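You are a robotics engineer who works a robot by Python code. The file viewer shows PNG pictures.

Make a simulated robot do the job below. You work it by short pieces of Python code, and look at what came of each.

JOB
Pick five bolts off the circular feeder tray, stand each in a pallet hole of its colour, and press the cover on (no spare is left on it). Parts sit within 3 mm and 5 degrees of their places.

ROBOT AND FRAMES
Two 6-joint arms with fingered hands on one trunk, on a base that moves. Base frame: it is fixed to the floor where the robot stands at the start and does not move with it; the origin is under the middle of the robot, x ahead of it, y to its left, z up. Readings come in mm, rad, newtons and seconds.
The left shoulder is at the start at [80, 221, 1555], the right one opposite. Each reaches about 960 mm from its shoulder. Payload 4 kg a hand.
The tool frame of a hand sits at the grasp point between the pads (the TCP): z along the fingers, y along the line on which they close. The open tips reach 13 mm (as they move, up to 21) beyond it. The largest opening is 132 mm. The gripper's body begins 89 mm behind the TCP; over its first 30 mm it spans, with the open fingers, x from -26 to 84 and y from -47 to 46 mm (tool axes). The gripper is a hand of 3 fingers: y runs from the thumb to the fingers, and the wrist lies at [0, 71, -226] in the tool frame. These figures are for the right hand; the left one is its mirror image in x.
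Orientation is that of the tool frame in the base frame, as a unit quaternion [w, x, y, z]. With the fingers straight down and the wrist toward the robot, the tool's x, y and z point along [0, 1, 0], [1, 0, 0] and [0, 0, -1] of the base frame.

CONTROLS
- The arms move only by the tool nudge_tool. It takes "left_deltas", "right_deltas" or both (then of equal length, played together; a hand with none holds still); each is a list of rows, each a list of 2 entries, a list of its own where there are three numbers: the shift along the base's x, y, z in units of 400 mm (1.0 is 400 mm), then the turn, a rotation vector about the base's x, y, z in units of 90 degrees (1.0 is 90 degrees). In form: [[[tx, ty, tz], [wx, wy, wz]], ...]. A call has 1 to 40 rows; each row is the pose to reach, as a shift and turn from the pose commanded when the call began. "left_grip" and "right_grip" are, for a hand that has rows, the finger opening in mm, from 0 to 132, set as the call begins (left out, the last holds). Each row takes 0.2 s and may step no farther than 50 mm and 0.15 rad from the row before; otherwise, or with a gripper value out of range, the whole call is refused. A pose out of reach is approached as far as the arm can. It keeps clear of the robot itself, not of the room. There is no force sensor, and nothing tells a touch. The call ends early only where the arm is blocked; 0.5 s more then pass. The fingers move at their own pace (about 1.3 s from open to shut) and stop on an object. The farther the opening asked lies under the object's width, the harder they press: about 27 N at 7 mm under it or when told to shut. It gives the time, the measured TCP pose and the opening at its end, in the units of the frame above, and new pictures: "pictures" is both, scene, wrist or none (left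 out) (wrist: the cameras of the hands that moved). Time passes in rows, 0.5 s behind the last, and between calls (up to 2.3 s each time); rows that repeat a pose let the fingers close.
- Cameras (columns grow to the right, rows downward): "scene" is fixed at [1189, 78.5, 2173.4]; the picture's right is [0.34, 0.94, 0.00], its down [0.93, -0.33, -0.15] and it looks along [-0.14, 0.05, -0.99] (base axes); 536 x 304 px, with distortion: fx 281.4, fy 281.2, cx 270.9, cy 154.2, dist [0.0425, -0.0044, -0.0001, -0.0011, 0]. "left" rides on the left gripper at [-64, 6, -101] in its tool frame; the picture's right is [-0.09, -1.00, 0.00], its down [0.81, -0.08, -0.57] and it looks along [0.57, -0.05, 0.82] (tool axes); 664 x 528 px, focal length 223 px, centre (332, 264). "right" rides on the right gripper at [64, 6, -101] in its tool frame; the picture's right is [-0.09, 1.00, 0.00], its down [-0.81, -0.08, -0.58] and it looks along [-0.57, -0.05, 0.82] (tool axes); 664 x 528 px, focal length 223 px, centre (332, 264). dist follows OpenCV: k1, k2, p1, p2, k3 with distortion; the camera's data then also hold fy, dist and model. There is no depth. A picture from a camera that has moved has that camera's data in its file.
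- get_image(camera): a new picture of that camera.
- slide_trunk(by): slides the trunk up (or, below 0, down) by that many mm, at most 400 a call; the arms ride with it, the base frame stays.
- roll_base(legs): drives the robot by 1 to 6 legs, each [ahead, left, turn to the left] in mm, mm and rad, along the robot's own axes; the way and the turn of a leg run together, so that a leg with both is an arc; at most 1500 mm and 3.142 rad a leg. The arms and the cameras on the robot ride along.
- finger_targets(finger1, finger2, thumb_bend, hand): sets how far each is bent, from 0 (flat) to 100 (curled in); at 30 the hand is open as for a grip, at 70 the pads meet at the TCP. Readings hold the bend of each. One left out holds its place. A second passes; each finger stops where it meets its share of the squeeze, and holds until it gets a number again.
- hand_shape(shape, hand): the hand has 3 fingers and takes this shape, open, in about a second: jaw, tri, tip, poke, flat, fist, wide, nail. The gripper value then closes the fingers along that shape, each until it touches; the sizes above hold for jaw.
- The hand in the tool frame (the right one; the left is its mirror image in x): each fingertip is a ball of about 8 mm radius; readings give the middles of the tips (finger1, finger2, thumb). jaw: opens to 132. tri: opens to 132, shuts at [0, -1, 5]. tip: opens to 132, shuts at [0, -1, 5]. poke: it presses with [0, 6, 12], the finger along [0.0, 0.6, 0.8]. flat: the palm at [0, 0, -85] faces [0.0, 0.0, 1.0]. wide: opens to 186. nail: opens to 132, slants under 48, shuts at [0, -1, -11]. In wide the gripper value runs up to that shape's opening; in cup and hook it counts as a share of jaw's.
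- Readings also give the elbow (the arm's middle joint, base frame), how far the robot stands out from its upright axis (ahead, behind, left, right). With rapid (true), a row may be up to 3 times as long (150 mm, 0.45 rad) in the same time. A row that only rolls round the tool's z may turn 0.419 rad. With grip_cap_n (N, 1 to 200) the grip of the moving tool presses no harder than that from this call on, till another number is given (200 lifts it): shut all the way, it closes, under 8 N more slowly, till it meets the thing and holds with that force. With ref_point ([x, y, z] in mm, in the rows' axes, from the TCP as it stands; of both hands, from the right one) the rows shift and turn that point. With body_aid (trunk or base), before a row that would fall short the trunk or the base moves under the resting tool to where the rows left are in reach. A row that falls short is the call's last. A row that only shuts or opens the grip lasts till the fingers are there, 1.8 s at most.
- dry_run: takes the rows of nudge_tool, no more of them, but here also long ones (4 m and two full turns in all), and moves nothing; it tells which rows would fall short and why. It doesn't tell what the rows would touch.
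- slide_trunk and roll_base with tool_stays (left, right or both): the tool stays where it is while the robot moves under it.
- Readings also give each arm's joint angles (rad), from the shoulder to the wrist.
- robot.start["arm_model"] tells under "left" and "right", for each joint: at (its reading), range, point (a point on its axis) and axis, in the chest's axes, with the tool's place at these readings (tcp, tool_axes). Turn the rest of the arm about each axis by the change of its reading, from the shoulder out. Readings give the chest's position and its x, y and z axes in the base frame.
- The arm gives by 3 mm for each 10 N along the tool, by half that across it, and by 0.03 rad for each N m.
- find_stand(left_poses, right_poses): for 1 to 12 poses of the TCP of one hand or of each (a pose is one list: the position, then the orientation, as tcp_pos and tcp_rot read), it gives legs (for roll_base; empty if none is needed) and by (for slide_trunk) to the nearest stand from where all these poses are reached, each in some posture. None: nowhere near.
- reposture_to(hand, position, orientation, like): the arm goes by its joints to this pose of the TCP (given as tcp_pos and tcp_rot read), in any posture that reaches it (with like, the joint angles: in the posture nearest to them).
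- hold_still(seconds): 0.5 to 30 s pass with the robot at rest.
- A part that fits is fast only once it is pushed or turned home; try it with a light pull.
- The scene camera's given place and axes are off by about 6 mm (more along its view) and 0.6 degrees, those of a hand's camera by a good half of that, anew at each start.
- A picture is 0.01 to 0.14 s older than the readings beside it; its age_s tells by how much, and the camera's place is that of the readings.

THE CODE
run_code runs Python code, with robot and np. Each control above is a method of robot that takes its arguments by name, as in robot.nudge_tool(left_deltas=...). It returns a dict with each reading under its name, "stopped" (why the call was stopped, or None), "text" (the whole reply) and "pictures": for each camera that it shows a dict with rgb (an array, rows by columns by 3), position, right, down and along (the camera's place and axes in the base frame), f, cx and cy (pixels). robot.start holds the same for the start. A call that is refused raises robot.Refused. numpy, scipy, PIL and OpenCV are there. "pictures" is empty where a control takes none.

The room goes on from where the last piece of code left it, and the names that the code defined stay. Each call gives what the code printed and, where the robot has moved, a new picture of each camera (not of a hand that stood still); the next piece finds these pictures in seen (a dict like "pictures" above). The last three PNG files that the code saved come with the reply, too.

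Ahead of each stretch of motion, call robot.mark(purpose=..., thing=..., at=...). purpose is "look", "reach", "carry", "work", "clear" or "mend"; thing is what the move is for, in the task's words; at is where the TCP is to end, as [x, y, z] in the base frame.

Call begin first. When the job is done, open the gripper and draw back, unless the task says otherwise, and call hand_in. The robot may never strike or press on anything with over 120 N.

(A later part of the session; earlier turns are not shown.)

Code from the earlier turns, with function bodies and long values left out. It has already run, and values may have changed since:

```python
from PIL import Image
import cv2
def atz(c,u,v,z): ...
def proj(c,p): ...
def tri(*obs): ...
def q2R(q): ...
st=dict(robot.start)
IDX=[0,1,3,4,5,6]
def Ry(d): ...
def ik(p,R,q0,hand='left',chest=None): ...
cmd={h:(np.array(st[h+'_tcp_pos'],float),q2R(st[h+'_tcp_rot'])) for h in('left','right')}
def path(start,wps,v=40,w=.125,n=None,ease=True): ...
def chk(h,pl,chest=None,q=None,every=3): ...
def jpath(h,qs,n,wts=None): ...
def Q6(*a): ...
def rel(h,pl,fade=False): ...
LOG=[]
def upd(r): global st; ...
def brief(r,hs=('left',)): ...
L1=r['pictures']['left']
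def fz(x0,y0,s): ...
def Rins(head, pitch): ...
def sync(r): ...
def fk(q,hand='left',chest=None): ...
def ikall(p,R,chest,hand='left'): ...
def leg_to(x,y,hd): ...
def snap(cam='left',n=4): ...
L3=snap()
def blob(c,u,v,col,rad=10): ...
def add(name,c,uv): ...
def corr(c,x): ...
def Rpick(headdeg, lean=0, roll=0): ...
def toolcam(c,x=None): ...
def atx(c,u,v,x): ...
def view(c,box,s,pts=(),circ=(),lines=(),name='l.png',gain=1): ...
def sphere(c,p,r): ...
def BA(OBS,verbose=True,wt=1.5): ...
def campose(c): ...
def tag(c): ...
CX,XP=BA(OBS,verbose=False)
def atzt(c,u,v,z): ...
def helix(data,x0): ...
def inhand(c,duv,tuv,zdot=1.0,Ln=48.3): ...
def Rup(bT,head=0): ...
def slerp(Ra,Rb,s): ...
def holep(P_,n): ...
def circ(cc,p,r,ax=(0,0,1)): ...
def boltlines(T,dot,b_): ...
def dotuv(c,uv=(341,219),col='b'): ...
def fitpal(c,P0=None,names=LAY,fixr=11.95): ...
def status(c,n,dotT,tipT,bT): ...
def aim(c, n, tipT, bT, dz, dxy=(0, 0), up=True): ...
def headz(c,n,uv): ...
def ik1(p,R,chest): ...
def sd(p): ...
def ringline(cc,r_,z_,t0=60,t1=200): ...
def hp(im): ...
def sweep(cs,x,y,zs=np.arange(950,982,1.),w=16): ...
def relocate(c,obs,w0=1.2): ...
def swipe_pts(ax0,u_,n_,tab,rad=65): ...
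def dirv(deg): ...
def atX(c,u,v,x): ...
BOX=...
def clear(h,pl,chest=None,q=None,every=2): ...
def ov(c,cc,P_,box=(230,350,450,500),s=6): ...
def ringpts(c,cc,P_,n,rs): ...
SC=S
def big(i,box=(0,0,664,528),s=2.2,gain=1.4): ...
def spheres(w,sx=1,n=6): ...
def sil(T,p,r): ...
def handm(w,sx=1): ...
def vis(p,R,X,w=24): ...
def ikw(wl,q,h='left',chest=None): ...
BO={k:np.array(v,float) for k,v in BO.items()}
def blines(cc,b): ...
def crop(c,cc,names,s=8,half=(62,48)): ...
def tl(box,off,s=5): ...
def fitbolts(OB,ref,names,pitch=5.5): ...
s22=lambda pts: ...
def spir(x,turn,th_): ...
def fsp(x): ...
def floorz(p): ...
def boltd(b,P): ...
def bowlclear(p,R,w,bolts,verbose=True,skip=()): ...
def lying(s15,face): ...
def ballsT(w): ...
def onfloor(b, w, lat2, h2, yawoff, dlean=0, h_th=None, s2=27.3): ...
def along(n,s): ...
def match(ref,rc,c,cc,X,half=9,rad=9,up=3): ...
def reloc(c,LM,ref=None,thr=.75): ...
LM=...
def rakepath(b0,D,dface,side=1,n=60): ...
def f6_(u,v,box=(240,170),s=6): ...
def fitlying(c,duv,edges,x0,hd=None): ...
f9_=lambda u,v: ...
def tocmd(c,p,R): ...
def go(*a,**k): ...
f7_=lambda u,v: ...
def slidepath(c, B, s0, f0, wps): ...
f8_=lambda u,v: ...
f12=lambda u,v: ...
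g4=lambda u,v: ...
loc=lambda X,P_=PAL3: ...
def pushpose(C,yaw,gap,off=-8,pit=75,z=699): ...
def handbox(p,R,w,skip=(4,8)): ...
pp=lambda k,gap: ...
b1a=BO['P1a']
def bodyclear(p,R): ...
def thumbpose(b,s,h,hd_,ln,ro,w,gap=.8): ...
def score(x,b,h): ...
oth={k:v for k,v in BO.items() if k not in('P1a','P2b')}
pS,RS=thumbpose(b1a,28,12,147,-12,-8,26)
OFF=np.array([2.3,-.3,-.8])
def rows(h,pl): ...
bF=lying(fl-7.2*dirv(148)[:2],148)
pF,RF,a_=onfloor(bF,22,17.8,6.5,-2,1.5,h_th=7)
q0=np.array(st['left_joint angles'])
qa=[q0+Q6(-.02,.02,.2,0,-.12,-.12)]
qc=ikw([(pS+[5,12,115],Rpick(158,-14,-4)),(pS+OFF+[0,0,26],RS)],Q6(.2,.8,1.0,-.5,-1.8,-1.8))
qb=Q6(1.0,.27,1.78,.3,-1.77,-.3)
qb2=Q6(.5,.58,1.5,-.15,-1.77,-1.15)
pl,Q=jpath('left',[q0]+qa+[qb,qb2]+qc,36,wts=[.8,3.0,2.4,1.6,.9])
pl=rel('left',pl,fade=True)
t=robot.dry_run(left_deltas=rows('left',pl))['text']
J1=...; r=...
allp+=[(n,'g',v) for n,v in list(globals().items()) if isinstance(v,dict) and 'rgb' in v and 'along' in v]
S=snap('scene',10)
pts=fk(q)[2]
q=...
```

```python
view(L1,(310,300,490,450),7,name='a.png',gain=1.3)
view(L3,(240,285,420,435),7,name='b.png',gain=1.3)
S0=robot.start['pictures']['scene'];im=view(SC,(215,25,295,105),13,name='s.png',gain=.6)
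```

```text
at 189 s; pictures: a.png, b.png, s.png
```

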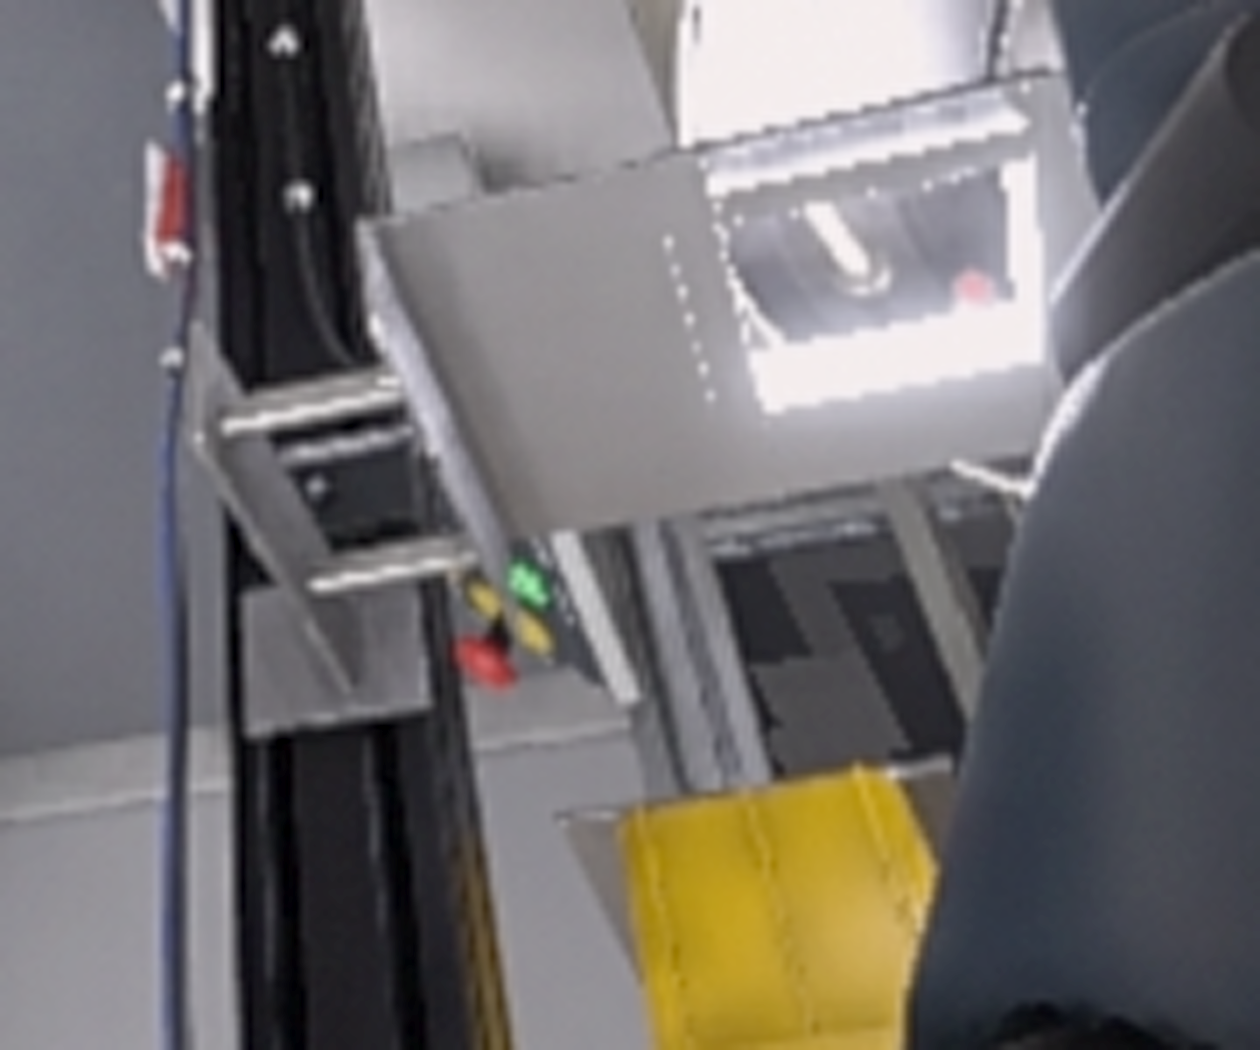

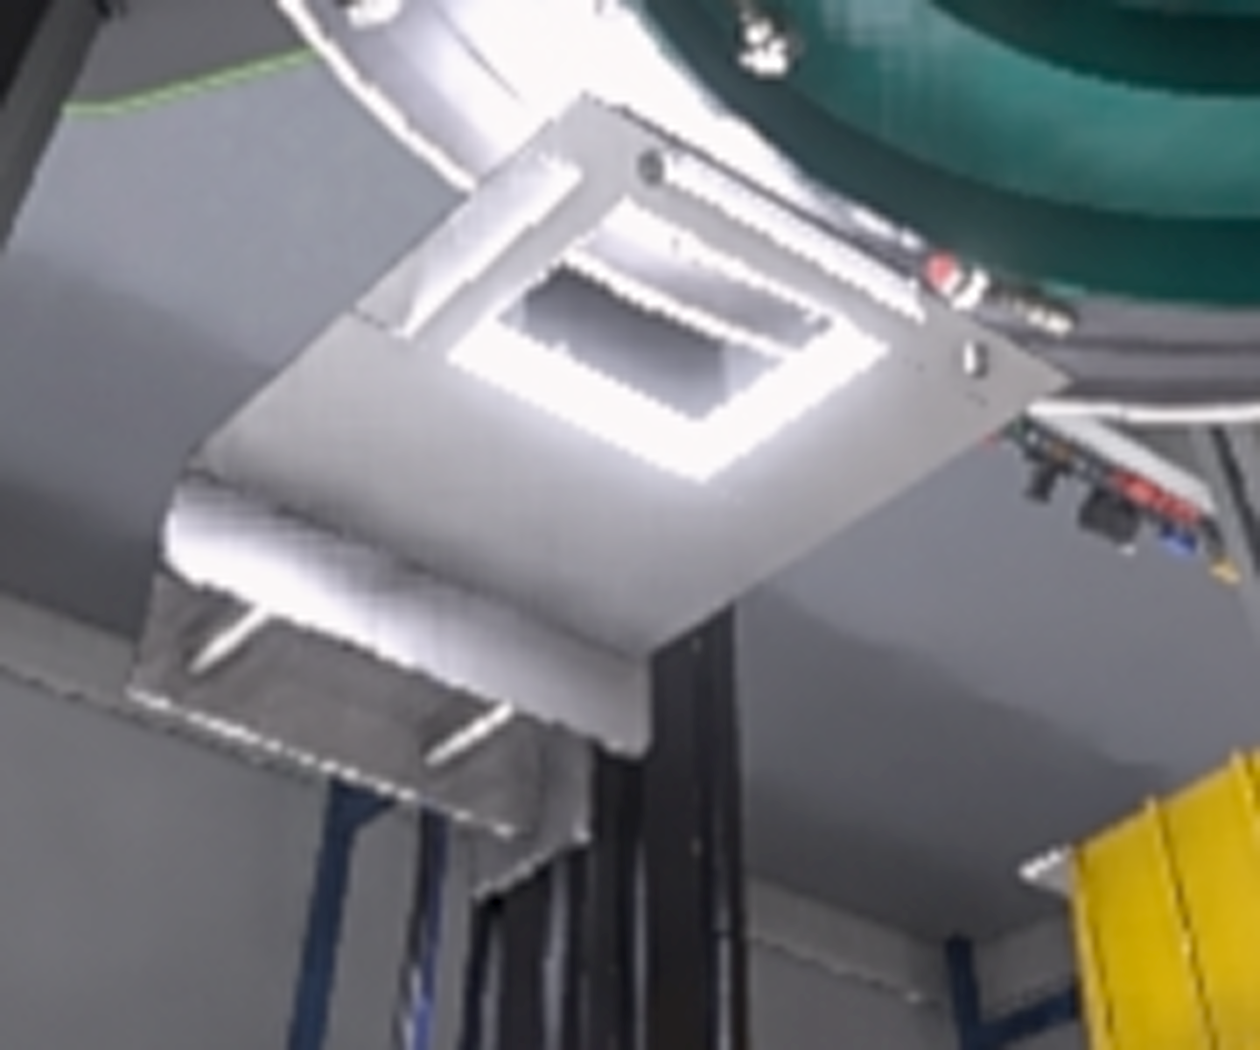

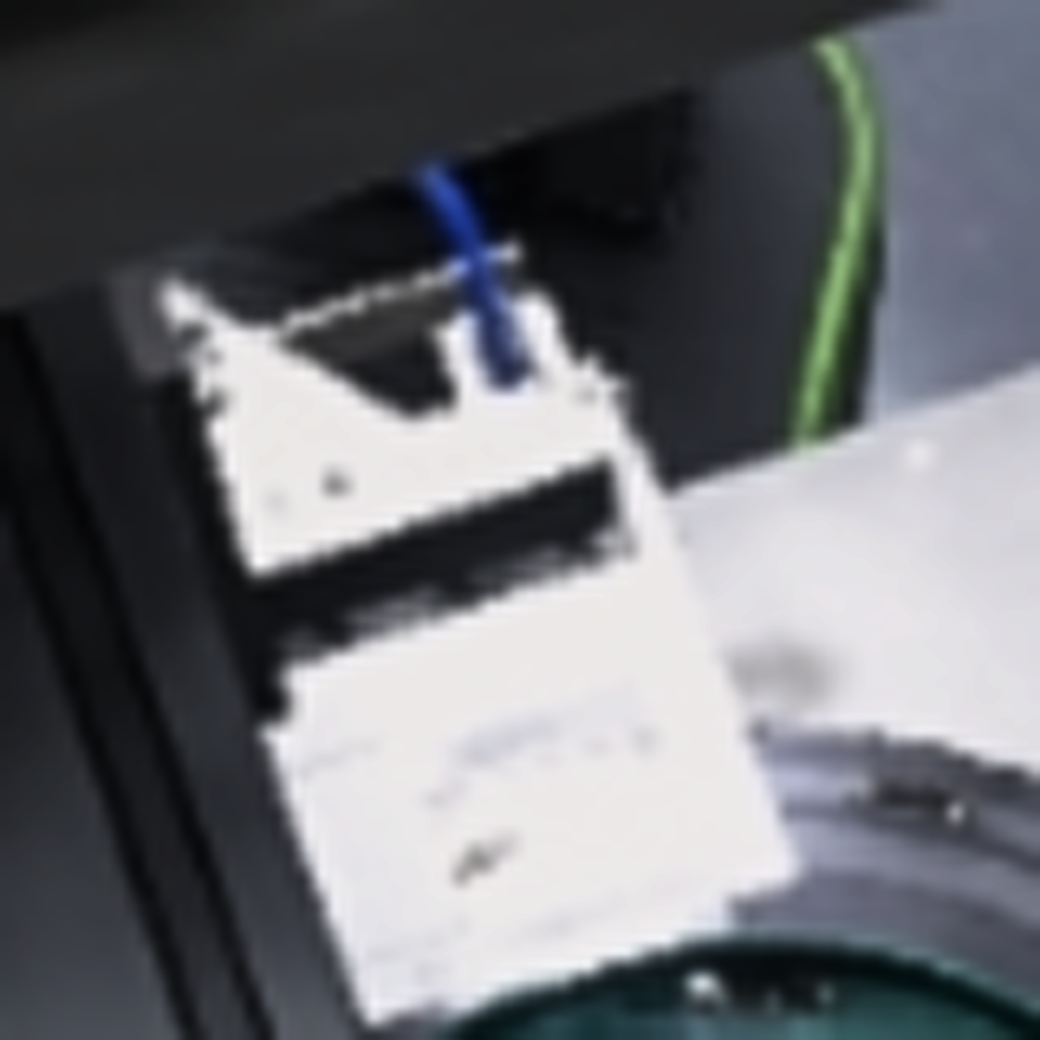

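```python
a7=lambda u,v:f6_(u,v,(310,300),7);b7=lambda u,v:f6_(u,v,(240,285),7)
c1,c3=corr(L1,CX),corr(L3,CX)
print('plate top N',tri((c1,*a7(198,437)),(c3,*b7(128,692))),'wall top N',tri((c1,*a7(374,322)),(c3,*b7(168,562))),'wall foot',tri((c1,*a7(368,222)),(c3,*b7(190,465))),'NE',tri((c1,*a7(1060,70)),(c3,*b7(588,93))))
s13=lambda u,v:f6_(u,v,(215,25),13)
dS2=tri((c1,*a7(1060,70)),(c3,*b7(588,93)))[0]-atz(SC,*s13(800,872),1036);print(dS2)
for z in (1230,1270,1310,1350): print(z,[(atz(SC,*s13(*p_),z)+dS2*[.8,.8,0]).round() for p_ in[(615,457),(575,365),(545,290),(505,375),(250,575)]])
def armclear(q,chest=None,boxes=((( 680,60,1212),(780,214,1400)),((540,70,1000),(620,246,1075)),((600,100,1030),(787,248,1052)))):
    pts=fk(q,'left',chest)[2];s=np.linspace(0,1,12)[:,None]
    P=np.vstack([pts[2]*(1-s)+pts[3]*s,pts[3]*(1-s)+pts[4]*s,pts[4]*(1-s)+pts[5]*s]);Rr=np.r_[np.full(12,50),np.full(12,48),[44,42,36,34,34,34,38,40,42,46,50,55]]
    return [round(float((np.linalg.norm(np.maximum(np.maximum(np.array(lo)-P,P-np.array(hi)),0),axis=1)-Rr).min())) for lo,hi in boxes]
print('now',armclear(np.array(st['left_joint angles'])))
for by in (0,50,80):
  for cz in (1326,1360,1390,1420,1450):
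    ch=[116,255+by,cz,-31.2];s=''
    for p,R in [(pS+[0,0,40],RS),(pS,RS),(pF,RF),(pF+[0,0,60],RF)]:
        q,e=ik(p,R,Q6(.2,.8,1.1,-.6,-1.8,-2),'left',ch);s+=' | %s q4 %.2f q6 %.2f e%.0f'%(armclear(q,ch),q[3],q[5],e)
    print(by,cz,s)
```

```text
plate top N (array([ 561. ,  217.6, 1067. ]), [0.1, 0.1]) wall top N (array([ 609.4,  235.1, 1058.8]), [0.3, 0.3]) wall foot (array([ 611.3,  237.1, 1033.4]), [0.5, 0.5]) NE (array([ 772.8,  230.9, 1024.5]), [2.7, 2.7])
[ -8.91 -15.76 -11.5 ]
1230 [array([ 716.,  198., 1230.]), array([ 687.,  196., 1230.]), array([ 664.,  196., 1230.]), array([ 683.,  177., 1230.]), array([ 715.,   93., 1230.])]
1270 [array([ 736.,  192., 1270.]), array([ 708.,  191., 1270.]), array([ 686.,  190., 1270.]), array([ 705.,  172., 1270.]), array([ 735.,   92., 1270.])]
1310 [array([ 755.,  186., 1310.]), array([ 729.,  185., 1310.]), array([ 708.,  185., 1310.]), array([ 726.,  168., 1310.]), array([ 754.,   90., 1310.])]
1350 [array([ 775.,  181., 1350.]), array([ 750.,  180., 1350.]), array([ 730.,  179., 1350.]), array([ 747.,  163., 1350.]), array([ 774.,   89., 1350.])]
now [-19, 114, 134]
0 1326  | [-5, 9, 29] q4 1.10 q6 -1.99 e0 | [22, -5, 11] q4 1.05 q6 -1.92 e0 | [8, -29, -18] q4 1.31 q6 -1.79 e0 | [-27, -13, 5] q4 1.37 q6 -1.89 e0
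0 1360  | [-12, 28, 48] q4 1.06 q6 -1.93 e0 | [14, 15, 29] q4 1.00 q6 -1.86 e0 | [5, -19, -1] q4 1.27 q6 -1.73 e0 | [-31, 4, 24] q4 1.34 q6 -1.84 e0
0 1390  | [-18, 46, 64] q4 1.02 q6 -1.88 e0 | [6, 34, 46] q4 0.94 q6 -1.80 e0 | [2, -4, 15] q4 1.22 q6 -1.67 e0 | [-36, 20, 41] q4 1.31 q6 -1.78 e0
0 1420  | [-25, 66, 80] q4 0.96 q6 -1.82 e0 | [-2, 54, 65] q4 0.86 q6 -1.73 e0 | [-1, 12, 32] q4 1.15 q6 -1.61 e0 | [-40, 36, 59] q4 1.27 q6 -1.73 e0
0 1450  | [-34, 86, 99] q4 0.88 q6 -1.75 e0 | [-12, 76, 87] q4 0.75 q6 -1.65 e0 | [-5, 30, 51] q4 1.08 q6 -1.54 e0 | [-40, 53, 75] q4 1.22 q6 -1.67 e0
50 1326  | [-9, 36, 48] q4 0.96 q6 -1.97 e0 | [16, 23, 28] q4 0.91 q6 -1.90 e0 | [7, -9, -2] q4 1.20 q6 -1.79 e0 | [-30, 9, 27] q4 1.26 q6 -1.89 e0
50 1360  | [-16, 54, 65] q4 0.92 q6 -1.92 e0 | [7, 41, 47] q4 0.84 q6 -1.84 e0 | [4, 2, 15] q4 1.15 q6 -1.73 e0 | [-35, 24, 43] q4 1.23 q6 -1.83 e0
50 1390  | [-24, 71, 81] q4 0.86 q6 -1.86 e0 | [-1, 60, 66] q4 0.76 q6 -1.77 e0 | [1, 15, 31] q4 1.09 q6 -1.67 e0 | [-40, 38, 57] q4 1.19 q6 -1.78 e0
50 1420  | [-30, 90, 99] q4 0.79 q6 -1.79 e0 | [-10, 81, 88] q4 0.66 q6 -1.69 e0 | [-3, 30, 49] q4 1.03 q6 -1.60 e0 | [-40, 54, 72] q4 1.15 q6 -1.73 e0
50 1450  | [-29, 110, 120] q4 0.70 q6 -1.72 e0 | [-24, 107, 109] q4 0.50 q6 -1.59 e0 | [-8, 48, 68] q4 0.94 q6 -1.53 e0 | [-40, 69, 89] q4 1.09 q6 -1.67 e0
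80 1326  | [-13, 54, 62] q4 0.85 q6 -1.95 e0 | [11, 41, 43] q4 0.79 q6 -1.88 e0 | [6, 5, 10] q4 1.12 q6 -1.78 e0 | [-33, 24, 39] q4 1.18 q6 -1.88 e0
80 1360  | [-20, 72, 79] q4 0.80 q6 -1.89 e0 | [2, 60, 63] q4 0.71 q6 -1.81 e0 | [3, 16, 27] q4 1.06 q6 -1.72 e0 | [-38, 38, 53] q4 1.15 q6 -1.83 e0
80 1390  | [-25, 89, 96] q4 0.73 q6 -1.83 e0 | [-7, 80, 85] q4 0.61 q6 -1.73 e0 | [0, 28, 43] q4 1.00 q6 -1.66 e0 | [-40, 51, 68] q4 1.11 q6 -1.77 e0
80 1420  | [-25, 108, 117] q4 0.65 q6 -1.76 e0 | [-20, 105, 108] q4 0.45 q6 -1.62 e0 | [-5, 44, 61] q4 0.93 q6 -1.59 e0 | [-40, 66, 83] q4 1.06 q6 -1.72 e0
80 1450  | [-25, 132, 142] q4 0.51 q6 -1.66 e0 | [-24, 140, 115] q4 0.22 q6 -1.48 e3 | [-11, 62, 81] q4 0.83 q6 -1.52 e0 | [-40, 81, 100] q4 1.00 q6 -1.66 e0
at 189 s; pictures: none, as the robot has not moved
```

```python
AB=(((680,60,1212),(762,196,1400)),((545,70,1000),(568,222,1070)),((603,80,1030),(616,239,1062)),((600,80,1028),(780,240,1046)))
_ac=armclear
def armclear(q,chest=None): return _ac(q,chest,AB)
BOX.append(AB[0])
print('now',armclear(np.array(st['left_joint angles'])))
for cz in (1400,1425,1449):
    ch=[117,255,cz,-31.2];s=''
    for p,R in [(pS+[0,0,40],RS),(pS+[0,0,20],RS),(pS,RS),(pF,RF),(pF+[0,0,30],RF),(pF+[0,0,60],RF)]:
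        q,e=ik(p,R,Q6(.2,.8,1.1,-.6,-1.8,-2),'left',ch);s+=' | %s'%(armclear(q,ch))
    print(cz,s)
for hd_ in (147,138,130):
  for ln,ro in ((-12,-8),(-8,-12),(-4,-8)):
    p,R=thumbpose(b1a,28,12,hd_,ln,ro,26);q,e=ik(p,R,Q6(.2,.8,1.1,-.6,-1.8,-2));print(hd_,ln,ro,armclear(q),round(bodyclear(p,R)),end='');bowlclear(p,R,26,{**oth,'me':b1a})
```

```text
now [5, 130, 128, 141]
1400  | [-9, 76, 67, 74] | [1, 72, 60, 66] | [13, 68, 55, 58] | [10, 32, 16, 28] | [-11, 39, 27, 41] | [-27, 46, 39, 54]
1425  | [-14, 92, 83, 89] | [-6, 88, 77, 81] | [5, 86, 71, 74] | [6, 44, 29, 42] | [-15, 51, 41, 54] | [-29, 59, 53, 68]
1449  | [-16, 109, 98, 104] | [-12, 106, 93, 97] | [-3, 104, 89, 92] | [2, 57, 43, 57] | [-20, 65, 54, 68] | [-30, 73, 67, 81]
147 -12 -8 [-3, 104, 89, 92] 19   [870.2 222.4 961.4] floor 3.5(th0.0) trk0 0.8(th0.0) trk1 5.5(th2.0) me 0.8(th0.0)
147 -8 -12 [5, 96, 81, 85] 26   [870.6 221.5 963. ] floor 3.5(th0.0) trk0 0.8(th0.0) trk1 1.5(th2.0) me 0.8(th0.0)
147 -4 -8 [1, 75, 61, 71] 15   [871.2 221.7 961.3] floor 3.5(th0.0) trk0 0.8(th0.0) trk1 1.6(th2.0) me 0.8(th0.0)
138 -12 -8 [-3, 89, 75, 82] 26   [867.5 224.9 961.4] floor 3.5(th0.0) trk0 0.8(th0.0) trk1 -1.3(f11.2) me 0.8(th0.0)
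138 -8 -12 [4, 88, 72, 79] 26   [867.7 223.9 963. ] floor 3.5(th0.0) trk0 0.8(th0.0) trk1 -1.3(f11.2) me 0.8(th0.0)
138 -4 -8 [0, 68, 53, 65] 23   [868.4 224.  961.3] floor 3.5(th0.0) trk0 0.8(th0.0) trk1 -4.6(f11.3) me 0.8(th0.0)
130 -12 -8 [-3, 78, 64, 73] 32   [865.4 227.4 961.4] floor 3.5(th0.0) trk0 0.8(th0.0) trk1 -8.6(f11.2) me 0.8(th0.0)
130 -8 -12 [4, 81, 65, 74] 26   [865.5 226.4 963. ] floor 3.5(th0.0) trk0 0.8(th0.0) trk1 -8.2(f11.0) me 0.8(th0.0)
130 -4 -8 [1, 63, 48, 61] 23   [866.2 226.5 961.3] floor 3.5(th0.0) trk0 0.8(th0.0) trk1 -9.3(f11.2) me 0.8(th0.0)
at 189 s; pictures: none, as the robot has not moved
```

```python
MB=(((640,60,1213),(716,198,1400)),((660,60,1235),(736,192,1400)),((680,60,1275),(755,186,1400)),((706,148,1213),(744,186,1400)))
def mount(q,chest=None):
    pts=fk(q,'left',chest)[2];s=np.linspace(0,1,25)[:,None];P=np.vstack([pts[3]*(1-s)+pts[4]*s,pts[4]*(1-s)+pts[5]*s])
    return [round(float(np.linalg.norm(np.maximum(np.maximum(np.array(lo)-P,P-np.array(hi)),0),axis=1).min()-52)) for lo,hi in MB]
print('now',mount(np.array(st['left_joint angles'])))
pS,RS=thumbpose(b1a,28,12,148,-9,-9,26);bowlclear(pS,RS,26,{**oth,'me':b1a})
for by in (110,130,150):
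  for cz in (1310,1340):
    ch=[113,255+by,cz,-31.2];s=''
    for p,R in [(pS+[0,0,90],RS),(pS+[0,0,25],RS),(pS,RS),(pF,RF),(pF+[0,0,70],RF)]:
        q,e=ik(p+OFF,R,Q6(.2,.8,1.1,-.6,-1.8,-2),'left',ch);s+=' | m%d l%d q4 %.2f q6 %.2f e%.0f'%(min(mount(q,ch)),min(armclear(q,ch)[1:]),q[3],q[5],e)
    print(by,cz,s)
view(J1,(200,60,380,240),6,name='a.png',gain=1.5)
```

```text
now [-1, -2, -2, 1]
   [870.9 221.8 961.7] floor 3.5(th0.0) trk0 0.8(th0.0) trk1 2.7(th2.0) me 0.8(th0.0)
110 1310  | m6 l102 q4 0.82 q6 -2.01 e1 | m14 l70 q4 0.77 q6 -1.91 e0 | m24 l59 q4 0.73 q6 -1.86 e0 | m20 l29 q4 1.00 q6 -1.78 e0 | m-10 l55 q4 1.07 q6 -1.89 e0
110 1340  | m6 l114 q4 0.81 q6 -1.97 e0 | m11 l85 q4 0.72 q6 -1.85 e0 | m18 l76 q4 0.66 q6 -1.80 e0 | m15 l40 q4 0.96 q6 -1.72 e0 | m-11 l66 q4 1.05 q6 -1.84 e0
130 1310  | m9 l117 q4 0.72 q6 -1.98 e0 | m14 l84 q4 0.66 q6 -1.88 e0 | m22 l75 q4 0.61 q6 -1.82 e0 | m19 l40 q4 0.93 q6 -1.76 e0 | m-8 l66 q4 1.00 q6 -1.87 e0
130 1340  | m9 l129 q4 0.70 q6 -1.94 e0 | m12 l101 q4 0.59 q6 -1.81 e0 | m16 l94 q4 0.52 q6 -1.75 e0 | m14 l50 q4 0.87 q6 -1.71 e0 | m-8 l77 q4 0.97 q6 -1.83 e0
150 1310  | m12 l134 q4 0.59 q6 -1.94 e0 | m14 l104 q4 0.49 q6 -1.82 e0 | m19 l98 q4 0.41 q6 -1.75 e0 | m17 l50 q4 0.83 q6 -1.74 e0 | m-6 l78 q4 0.91 q6 -1.85 e0
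150 1340  | m10 l147 q4 0.56 q6 -1.89 e0 | m13 l126 q4 0.38 q6 -1.73 e0 | m14 l118 q4 0.22 q6 -1.63 e1 | m12 l62 q4 0.77 q6 -1.68 e0 | m-6 l89 q4 0.89 q6 -1.81 e0
at 189 s; pictures: a.png
```

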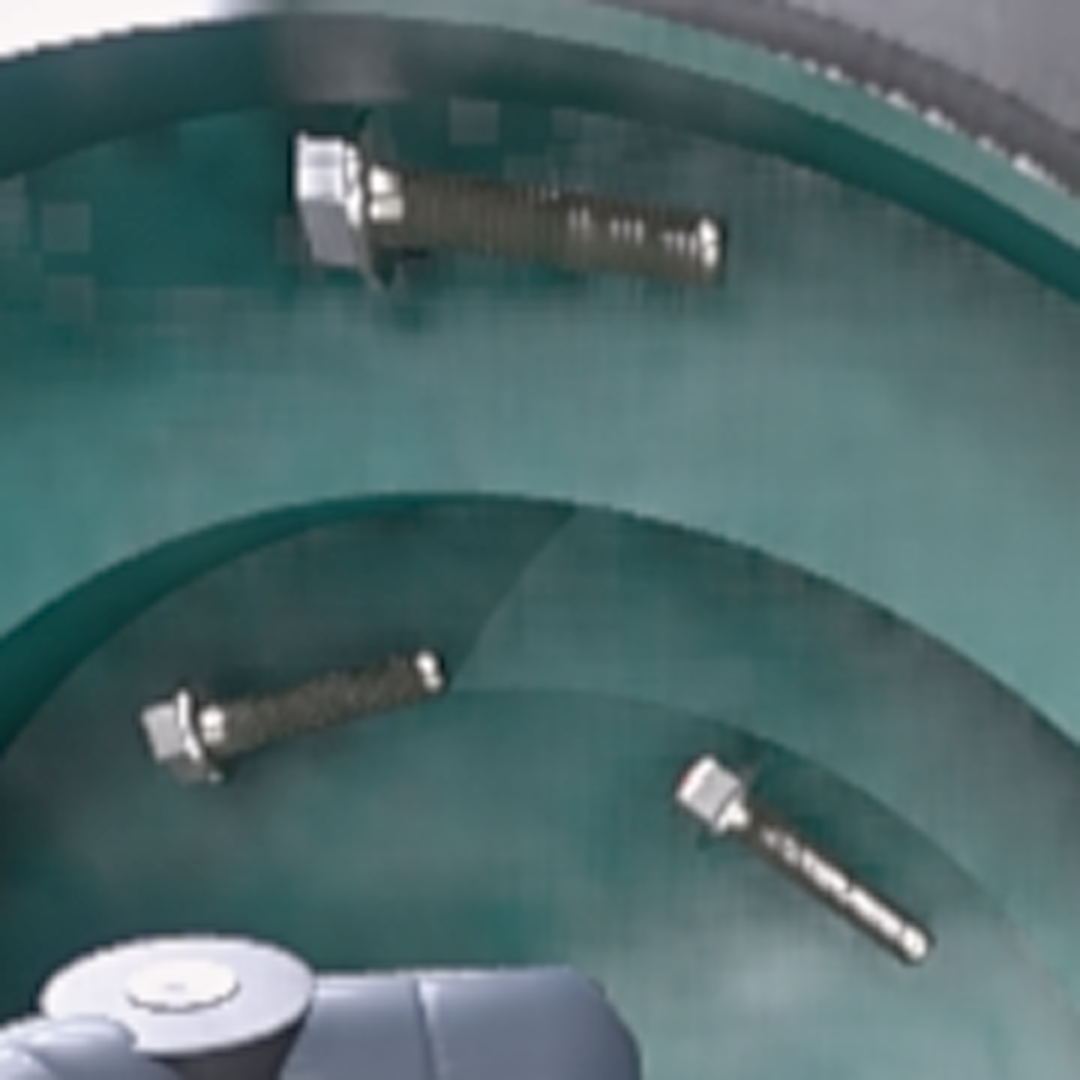

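```python
leg=leg_to(110.5,376,-.545);print(leg)
robot.mark(purpose='mend',thing='red bolt',at=[890,240,1081])
r=robot.roll_base(legs=[leg],tool_stays='left');sync(r);brief(r);print([ (k,r[k]) for k in r if k not in LOG[-4]])
print(mount(np.array(st['left_joint angles'])))
```

```text
[-63.96959639313547, 101.08086236919112, 0.0]
t 192.3 stopped None chest [116.3, 372.4, 1449.8] [113.2, 374.7, -0.544]
left [ 891.2  240.6 1080.9] err [0. 0. 0.] rot err deg [0. 0. 0.] w 25.4 q [0.04, 1.075, 0.0, 0.63, -0.592, -1.883, -1.574] tips [[-11.8, 20.7, -11.5], [11.7, 21.6, -11.4], [0.3, -22.3, -10.5]]
[]
[26, 22, 18, 23]
at 192 s; pictures: scene, right
```

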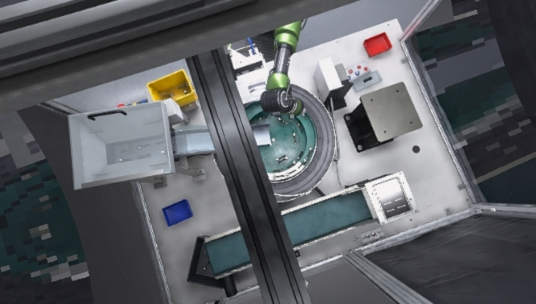

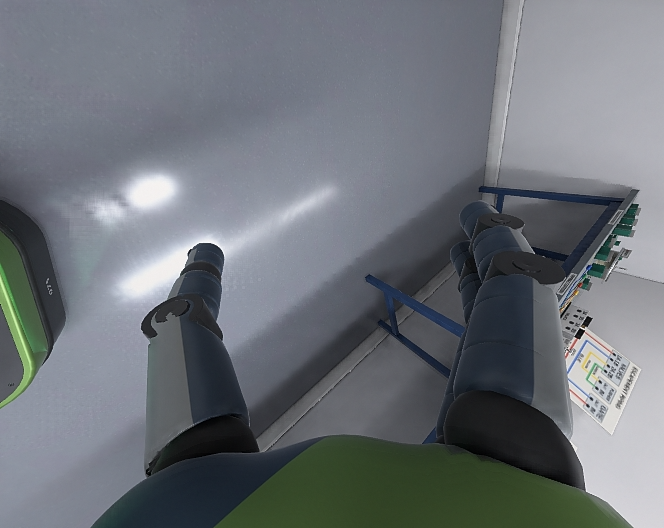

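```python
import inspect
print({k:(np.round(v,2) if not isinstance(v,(str,dict,type(None))) else v) for k,v in st.items() if k.startswith('left') or 'chest' in k or 'base' in k})
print('MB',MB); print('AB',AB)
print({k:np.round(v,1).tolist() for k,v in BO.items()})
print('LM',{k:np.round(v,1).tolist() for k,v in LM.items()})
c=snap('left'); Image.fromarray(cv2.resize(c['rgb'],None,fx=2,fy=2,interpolation=cv2.INTER_CUBIC)).save('l.png')
s=snap('scene'); Image.fromarray(cv2.resize(s['rgb'],None,fx=3,fy=3,interpolation=cv2.INTER_CUBIC)).save('s.png')
```

```text
{'left_tcp_pos': array([ 891.2,  240.6, 1080.9]), 'left_tcp_rot': array([ 0.04,  0.98, -0.16, -0.07]), 'left_grip_width': np.float64(25.4), 'left_shape': 'nail', 'left_bend': array([68., 68., 48.]), 'left_fingertips': array([[-11.8,  20.7, -11.5],
       [ 11.7,  21.6, -11.4],
       [  0.3, -22.3, -10.5]]), 'left_joint angles': array([ 0.04,  1.08,  0.  ,  0.63, -0.59, -1.88, -1.57]), 'left_elbow': array([ 601. ,  358. , 1304.9]), 'chest position': array([ 116.3,  372.4, 1449.8]), 'chest axes': array([[ 0.86, -0.52, -0.  ],
       [ 0.52,  0.86,  0.  ],
       [ 0.  , -0.  ,  1.  ]]), "left joints allow a turn about the tool's z of": array([1.4, 0. ]), 'left hand out of reach, approached as far as the arm can': 'row 7 (row 7: joint 1 at its end (1 is at the shoulder); short by 6.0 mm and 0.0 rad)'}
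MB (((640, 60, 1213), (716, 198, 1400)), ((660, 60, 1235), (736, 192, 1400)), ((680, 60, 1275), (755, 186, 1400)), ((706, 148, 1213), (744, 186, 1400)))
AB (((680, 60, 1212), (762, 196, 1400)), ((545, 70, 1000), (568, 222, 1070)), ((603, 80, 1030), (616, 239, 1062)), ((600, 80, 1028), (780, 240, 1046)))
{'P2b': [[1005.2, 235.4, 969.7], [957.8, 242.6, 963.9]], 'P2a': [[958.9, 255.9, 970.8], [1006.1, 248.4, 964.0]], 'P3a': [[1053.0, 193.7, 968.7], [1062.2, 146.6, 962.9]], 'P3b': [[1048.5, 142.8, 968.2], [1040.2, 190.2, 963.9]], 'P1a': [[870.4, 214.2, 968.0], [907.9, 243.5, 963.4]], 'S1': [[850.0, 127.5, 969.0], [847.8, 175.7, 963.0]], 'S4': [[921.0, 288.0, 974.0], [968.6, 295.0, 970.0]]}
LM {'3a0': [1053.0, 193.7, 968.7], '3aT': [1061.7, 148.9, 963.2], '3bT': [1040.6, 188.0, 964.1], '3bF': [1047.1, 150.7, 967.5], '1aT': [907.3, 243.0, 963.5], '1aF': [875.1, 217.9, 967.4], 's1T': [847.9, 174.1, 963.2], 's1F': [849.7, 133.4, 968.3]}
at 192 s; pictures: l.png, s.png
```

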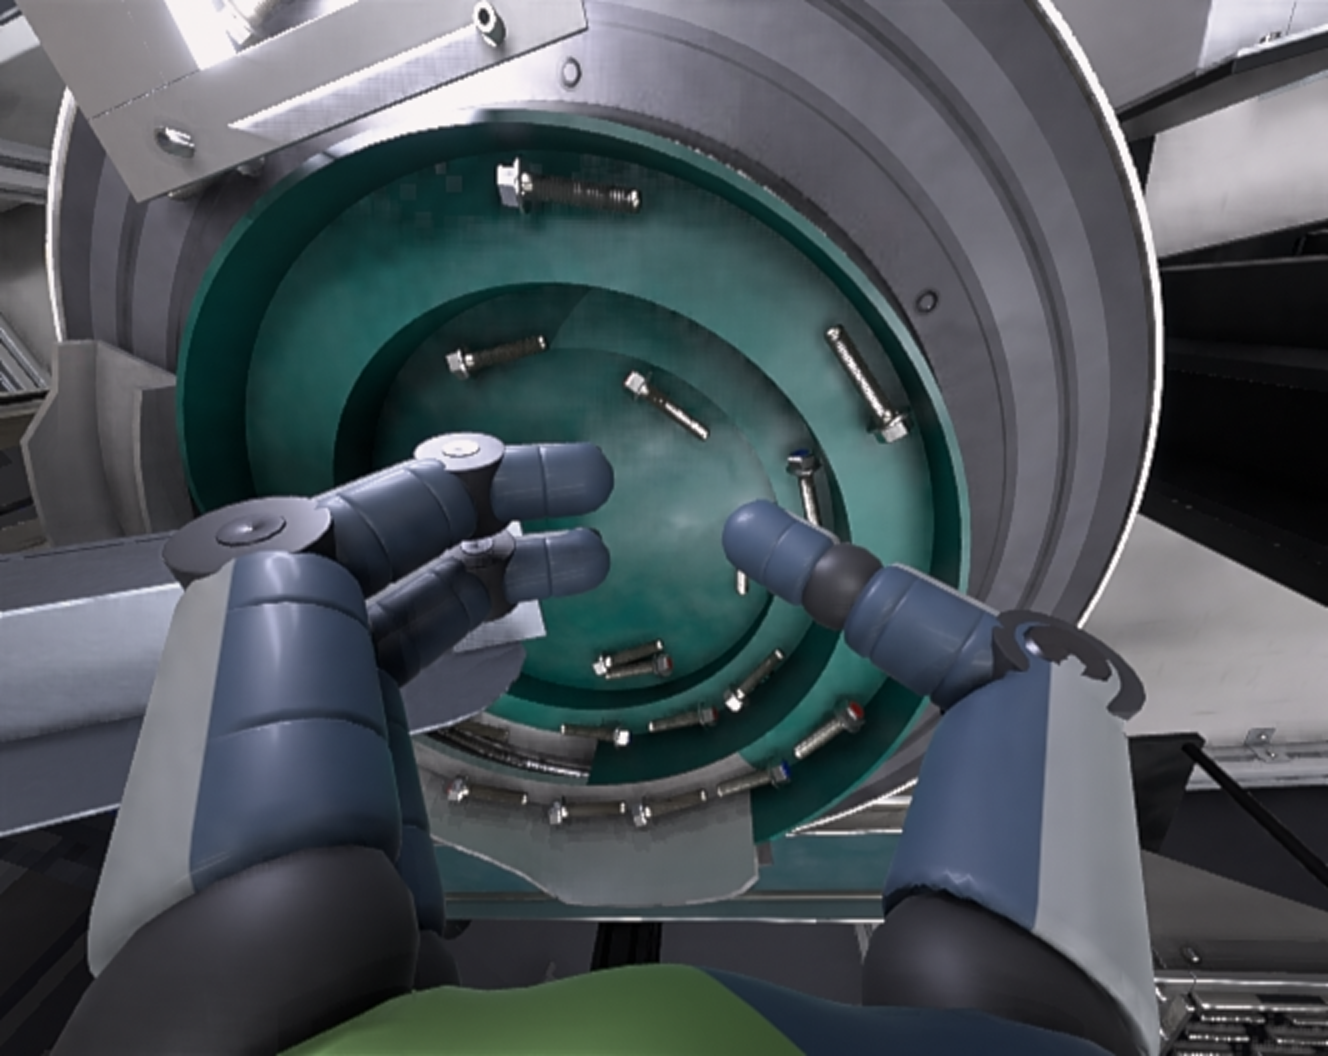

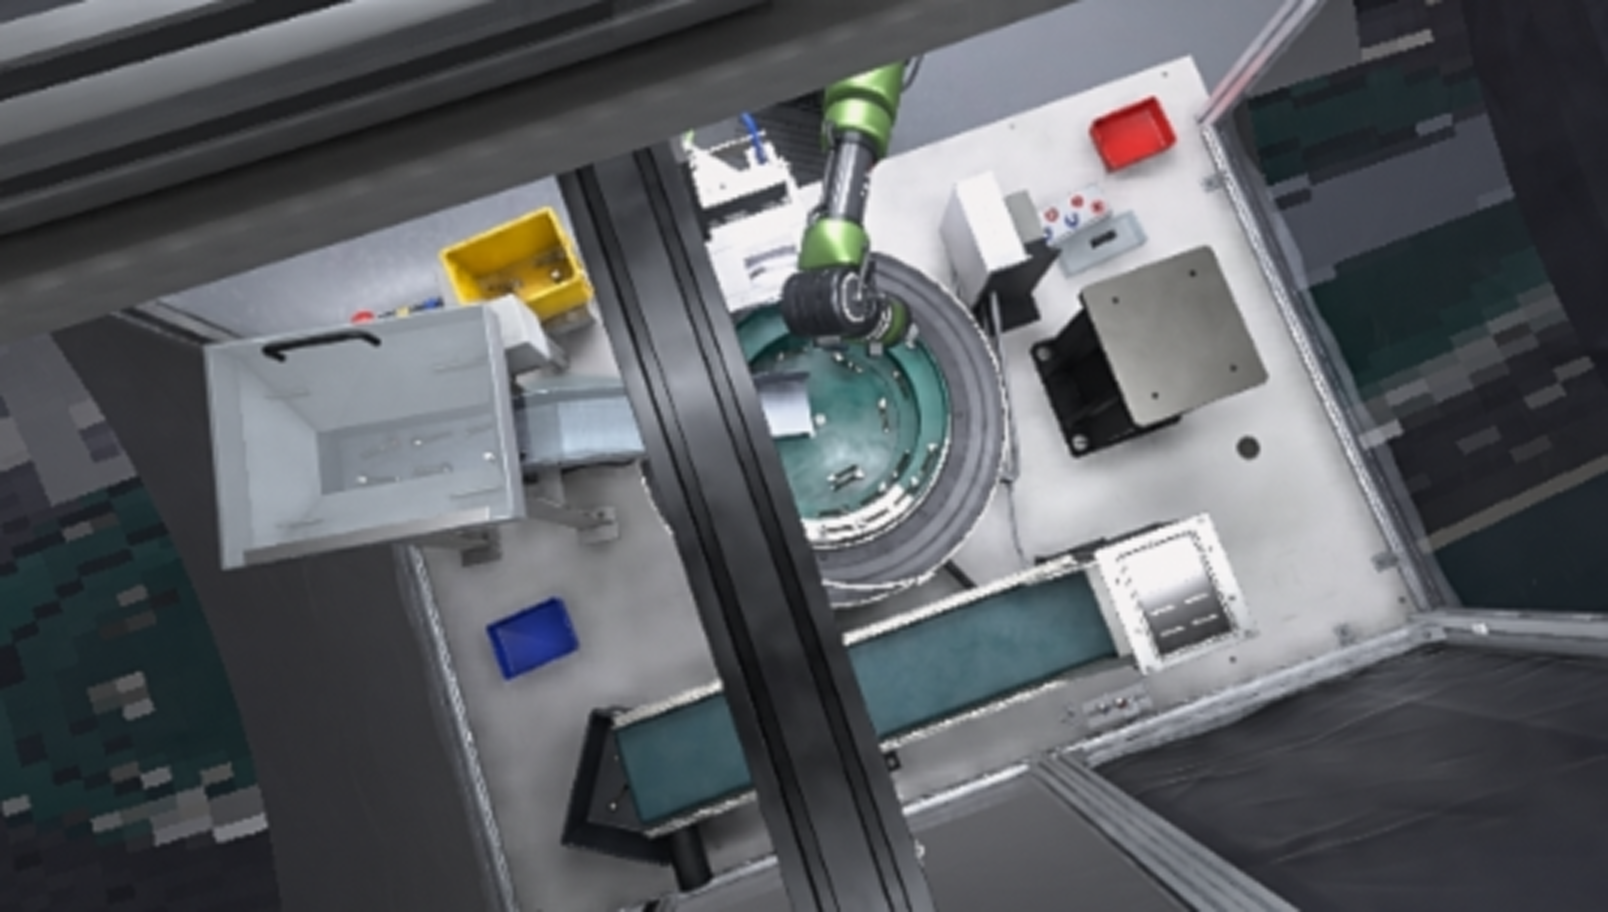

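```python
J0=tag(c)
try:
    print(reloc(J0,LM,thr=.6))
except Exception as e:
    print('err',e); J0['cc']=corr(J0,CX)
print(J0['tcp'])
cc=J0['cc']
lines=[]
for k,b in BO.items():
    if k=='P2b': continue
    lines.append(proj(cc,b))
view(J0,(200,140,460,380),5,lines=lines)
print('pS',pS,'pF',pF,bF)
q=np.array(st['left_joint angles'])
for cz in (1450,1400,1360,1330,1300):
    ch=[116.3,372.4,cz,np.degrees(-0.544)]
    for nm,(p,R) in (('hover',(pS+[0,0,22],RS)),('S',(pS,RS)),('F',(pF,RF)),('F+25',(pF+[0,0,25],RF))):
        qq,e=ik(p,R,q,'left',ch);print(cz,nm,qq[IDX].round(2),round(e,1),mount(qq,ch),armclear(qq,ch))
```

```text
shift [  0.4  -5.4   0.7  -1.1  -2.2 -25.7] [('3aT', 0.62, 0.9), ('s1F', 0.76, 0.2)]
[ 890.69  234.2  1082.05]
[ 890.55  240.84 1081.24]
pS [870.91 221.76 961.74] pF [884.27 215.14 955.47] [[869.84 223.06 967.12]
 [910.8  197.47 967.39]]
1450 hover [ 0.01  1.13  0.22 -0.55 -1.5  -1.56] 2.7 [12, 7, 12, 8] [5, 190, 173, 142]
1450 S [ 0.01  1.1   0.22 -0.55 -1.45 -1.54] 7.6 [12, 7, 23, 8] [4, 177, 160, 122]
1450 F [-0.02  0.88  0.64 -0.65 -1.48 -1.54] 0.0 [0, 9, 41, -4] [-7, 118, 101, 97]
1450 F+25 [-0.02  0.86  0.75 -0.64 -1.55 -1.59] 0.0 [-5, -2, 25, -10] [-16, 122, 105, 116]
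1400 hover [ 0.01  1.04  0.55 -0.55 -1.71 -1.69] 0.0 [12, 11, 31, 8] [5, 144, 122, 122]
1400 S [ 0.01  1.07  0.44 -0.55 -1.63 -1.64] 0.0 [12, 15, 40, 9] [7, 145, 121, 115]
1400 F [-0.02  0.86  0.83 -0.64 -1.61 -1.64] 0.0 [11, 22, 54, 5] [4, 92, 68, 77]
1400 F+25 [-0.02  0.86  0.89 -0.65 -1.67 -1.68] 0.0 [1, 8, 35, -6] [-10, 98, 75, 85]
1360 hover [ 0.01  1.04  0.68 -0.56 -1.82 -1.76] 0.0 [15, 19, 42, 10] [7, 121, 98, 95]
1360 S [ 0.01  1.04  0.62 -0.56 -1.76 -1.72] 0.0 [20, 28, 55, 15] [14, 117, 92, 89]
1360 F [-0.02  0.87  0.93 -0.65 -1.7  -1.7 ] 0.0 [20, 31, 60, 12] [10, 76, 48, 54]
1360 F+25 [-0.02  0.88  0.97 -0.65 -1.75 -1.74] 0.0 [8, 15, 41, -1] [-5, 82, 57, 63]
1330 hover [ 0.01  1.05  0.75 -0.58 -1.88 -1.8 ] 0.0 [20, 25, 49, 13] [11, 107, 83, 79]
1330 S [ 0.01  1.04  0.7  -0.57 -1.84 -1.77] 0.0 [27, 35, 63, 21] [19, 102, 76, 70]
1330 F [-0.02  0.88  0.98 -0.66 -1.75 -1.75] 0.0 [26, 36, 64, 16] [14, 68, 37, 39]
1330 F+25 [-0.02  0.9   1.02 -0.66 -1.8  -1.78] 0.0 [13, 20, 45, 2] [-1, 73, 46, 49]
1300 hover [ 0.01  1.07  0.79 -0.59 -1.94 -1.84] 0.0 [25, 31, 54, 17] [14, 95, 70, 64]
1300 S [ 0.01  1.05  0.76 -0.58 -1.9  -1.81] 0.0 [34, 42, 69, 26] [25, 91, 63, 55]
1300 F [-0.02  0.91  1.02 -0.66 -1.81 -1.79] 0.0 [32, 41, 67, 20] [18, 62, 28, 26]
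1300 F+25 [-0.02  0.93  1.05 -0.67 -1.85 -1.82] 0.0 [18, 24, 48, 6] [2, 65, 36, 36]
at 192 s; pictures: l.png
```

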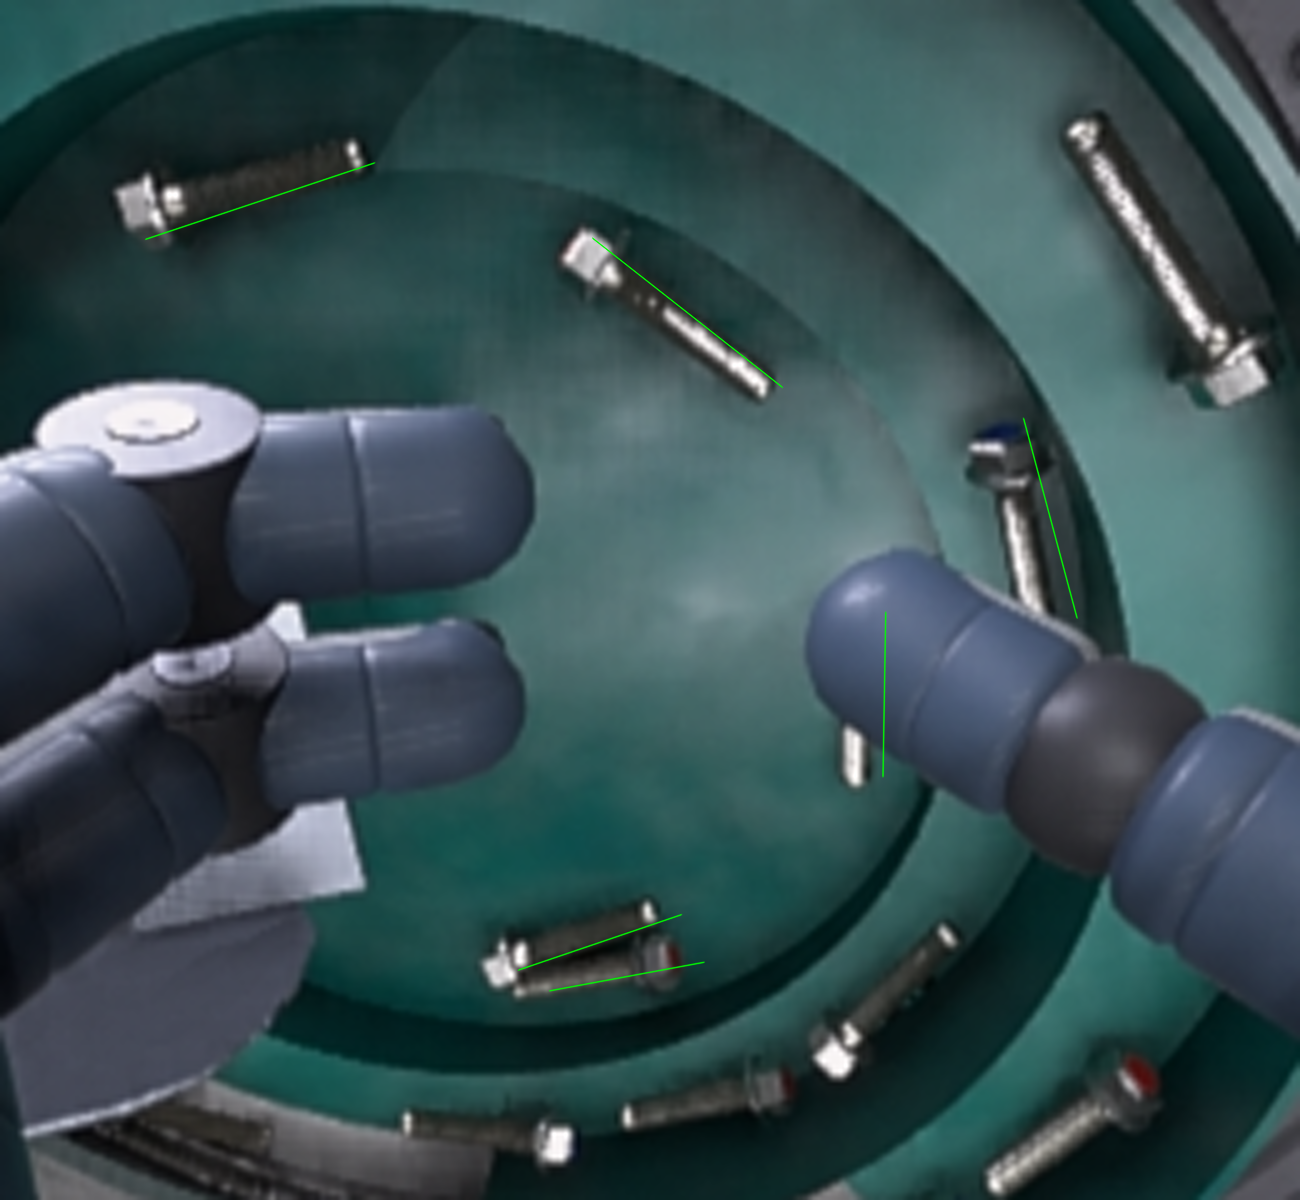

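```python
J0['cc']=corr(J0,CX);cc=J0['cc']
lines=[proj(cc,b) for k,b in BO.items() if k!='P2b']
view(J0,(200,140,460,380),5,lines=lines)
print(CX)
```

```text
[-0.19  1.1   2.54 -0.    0.   -0.  ]
at 192 s; pictures: l.png
```

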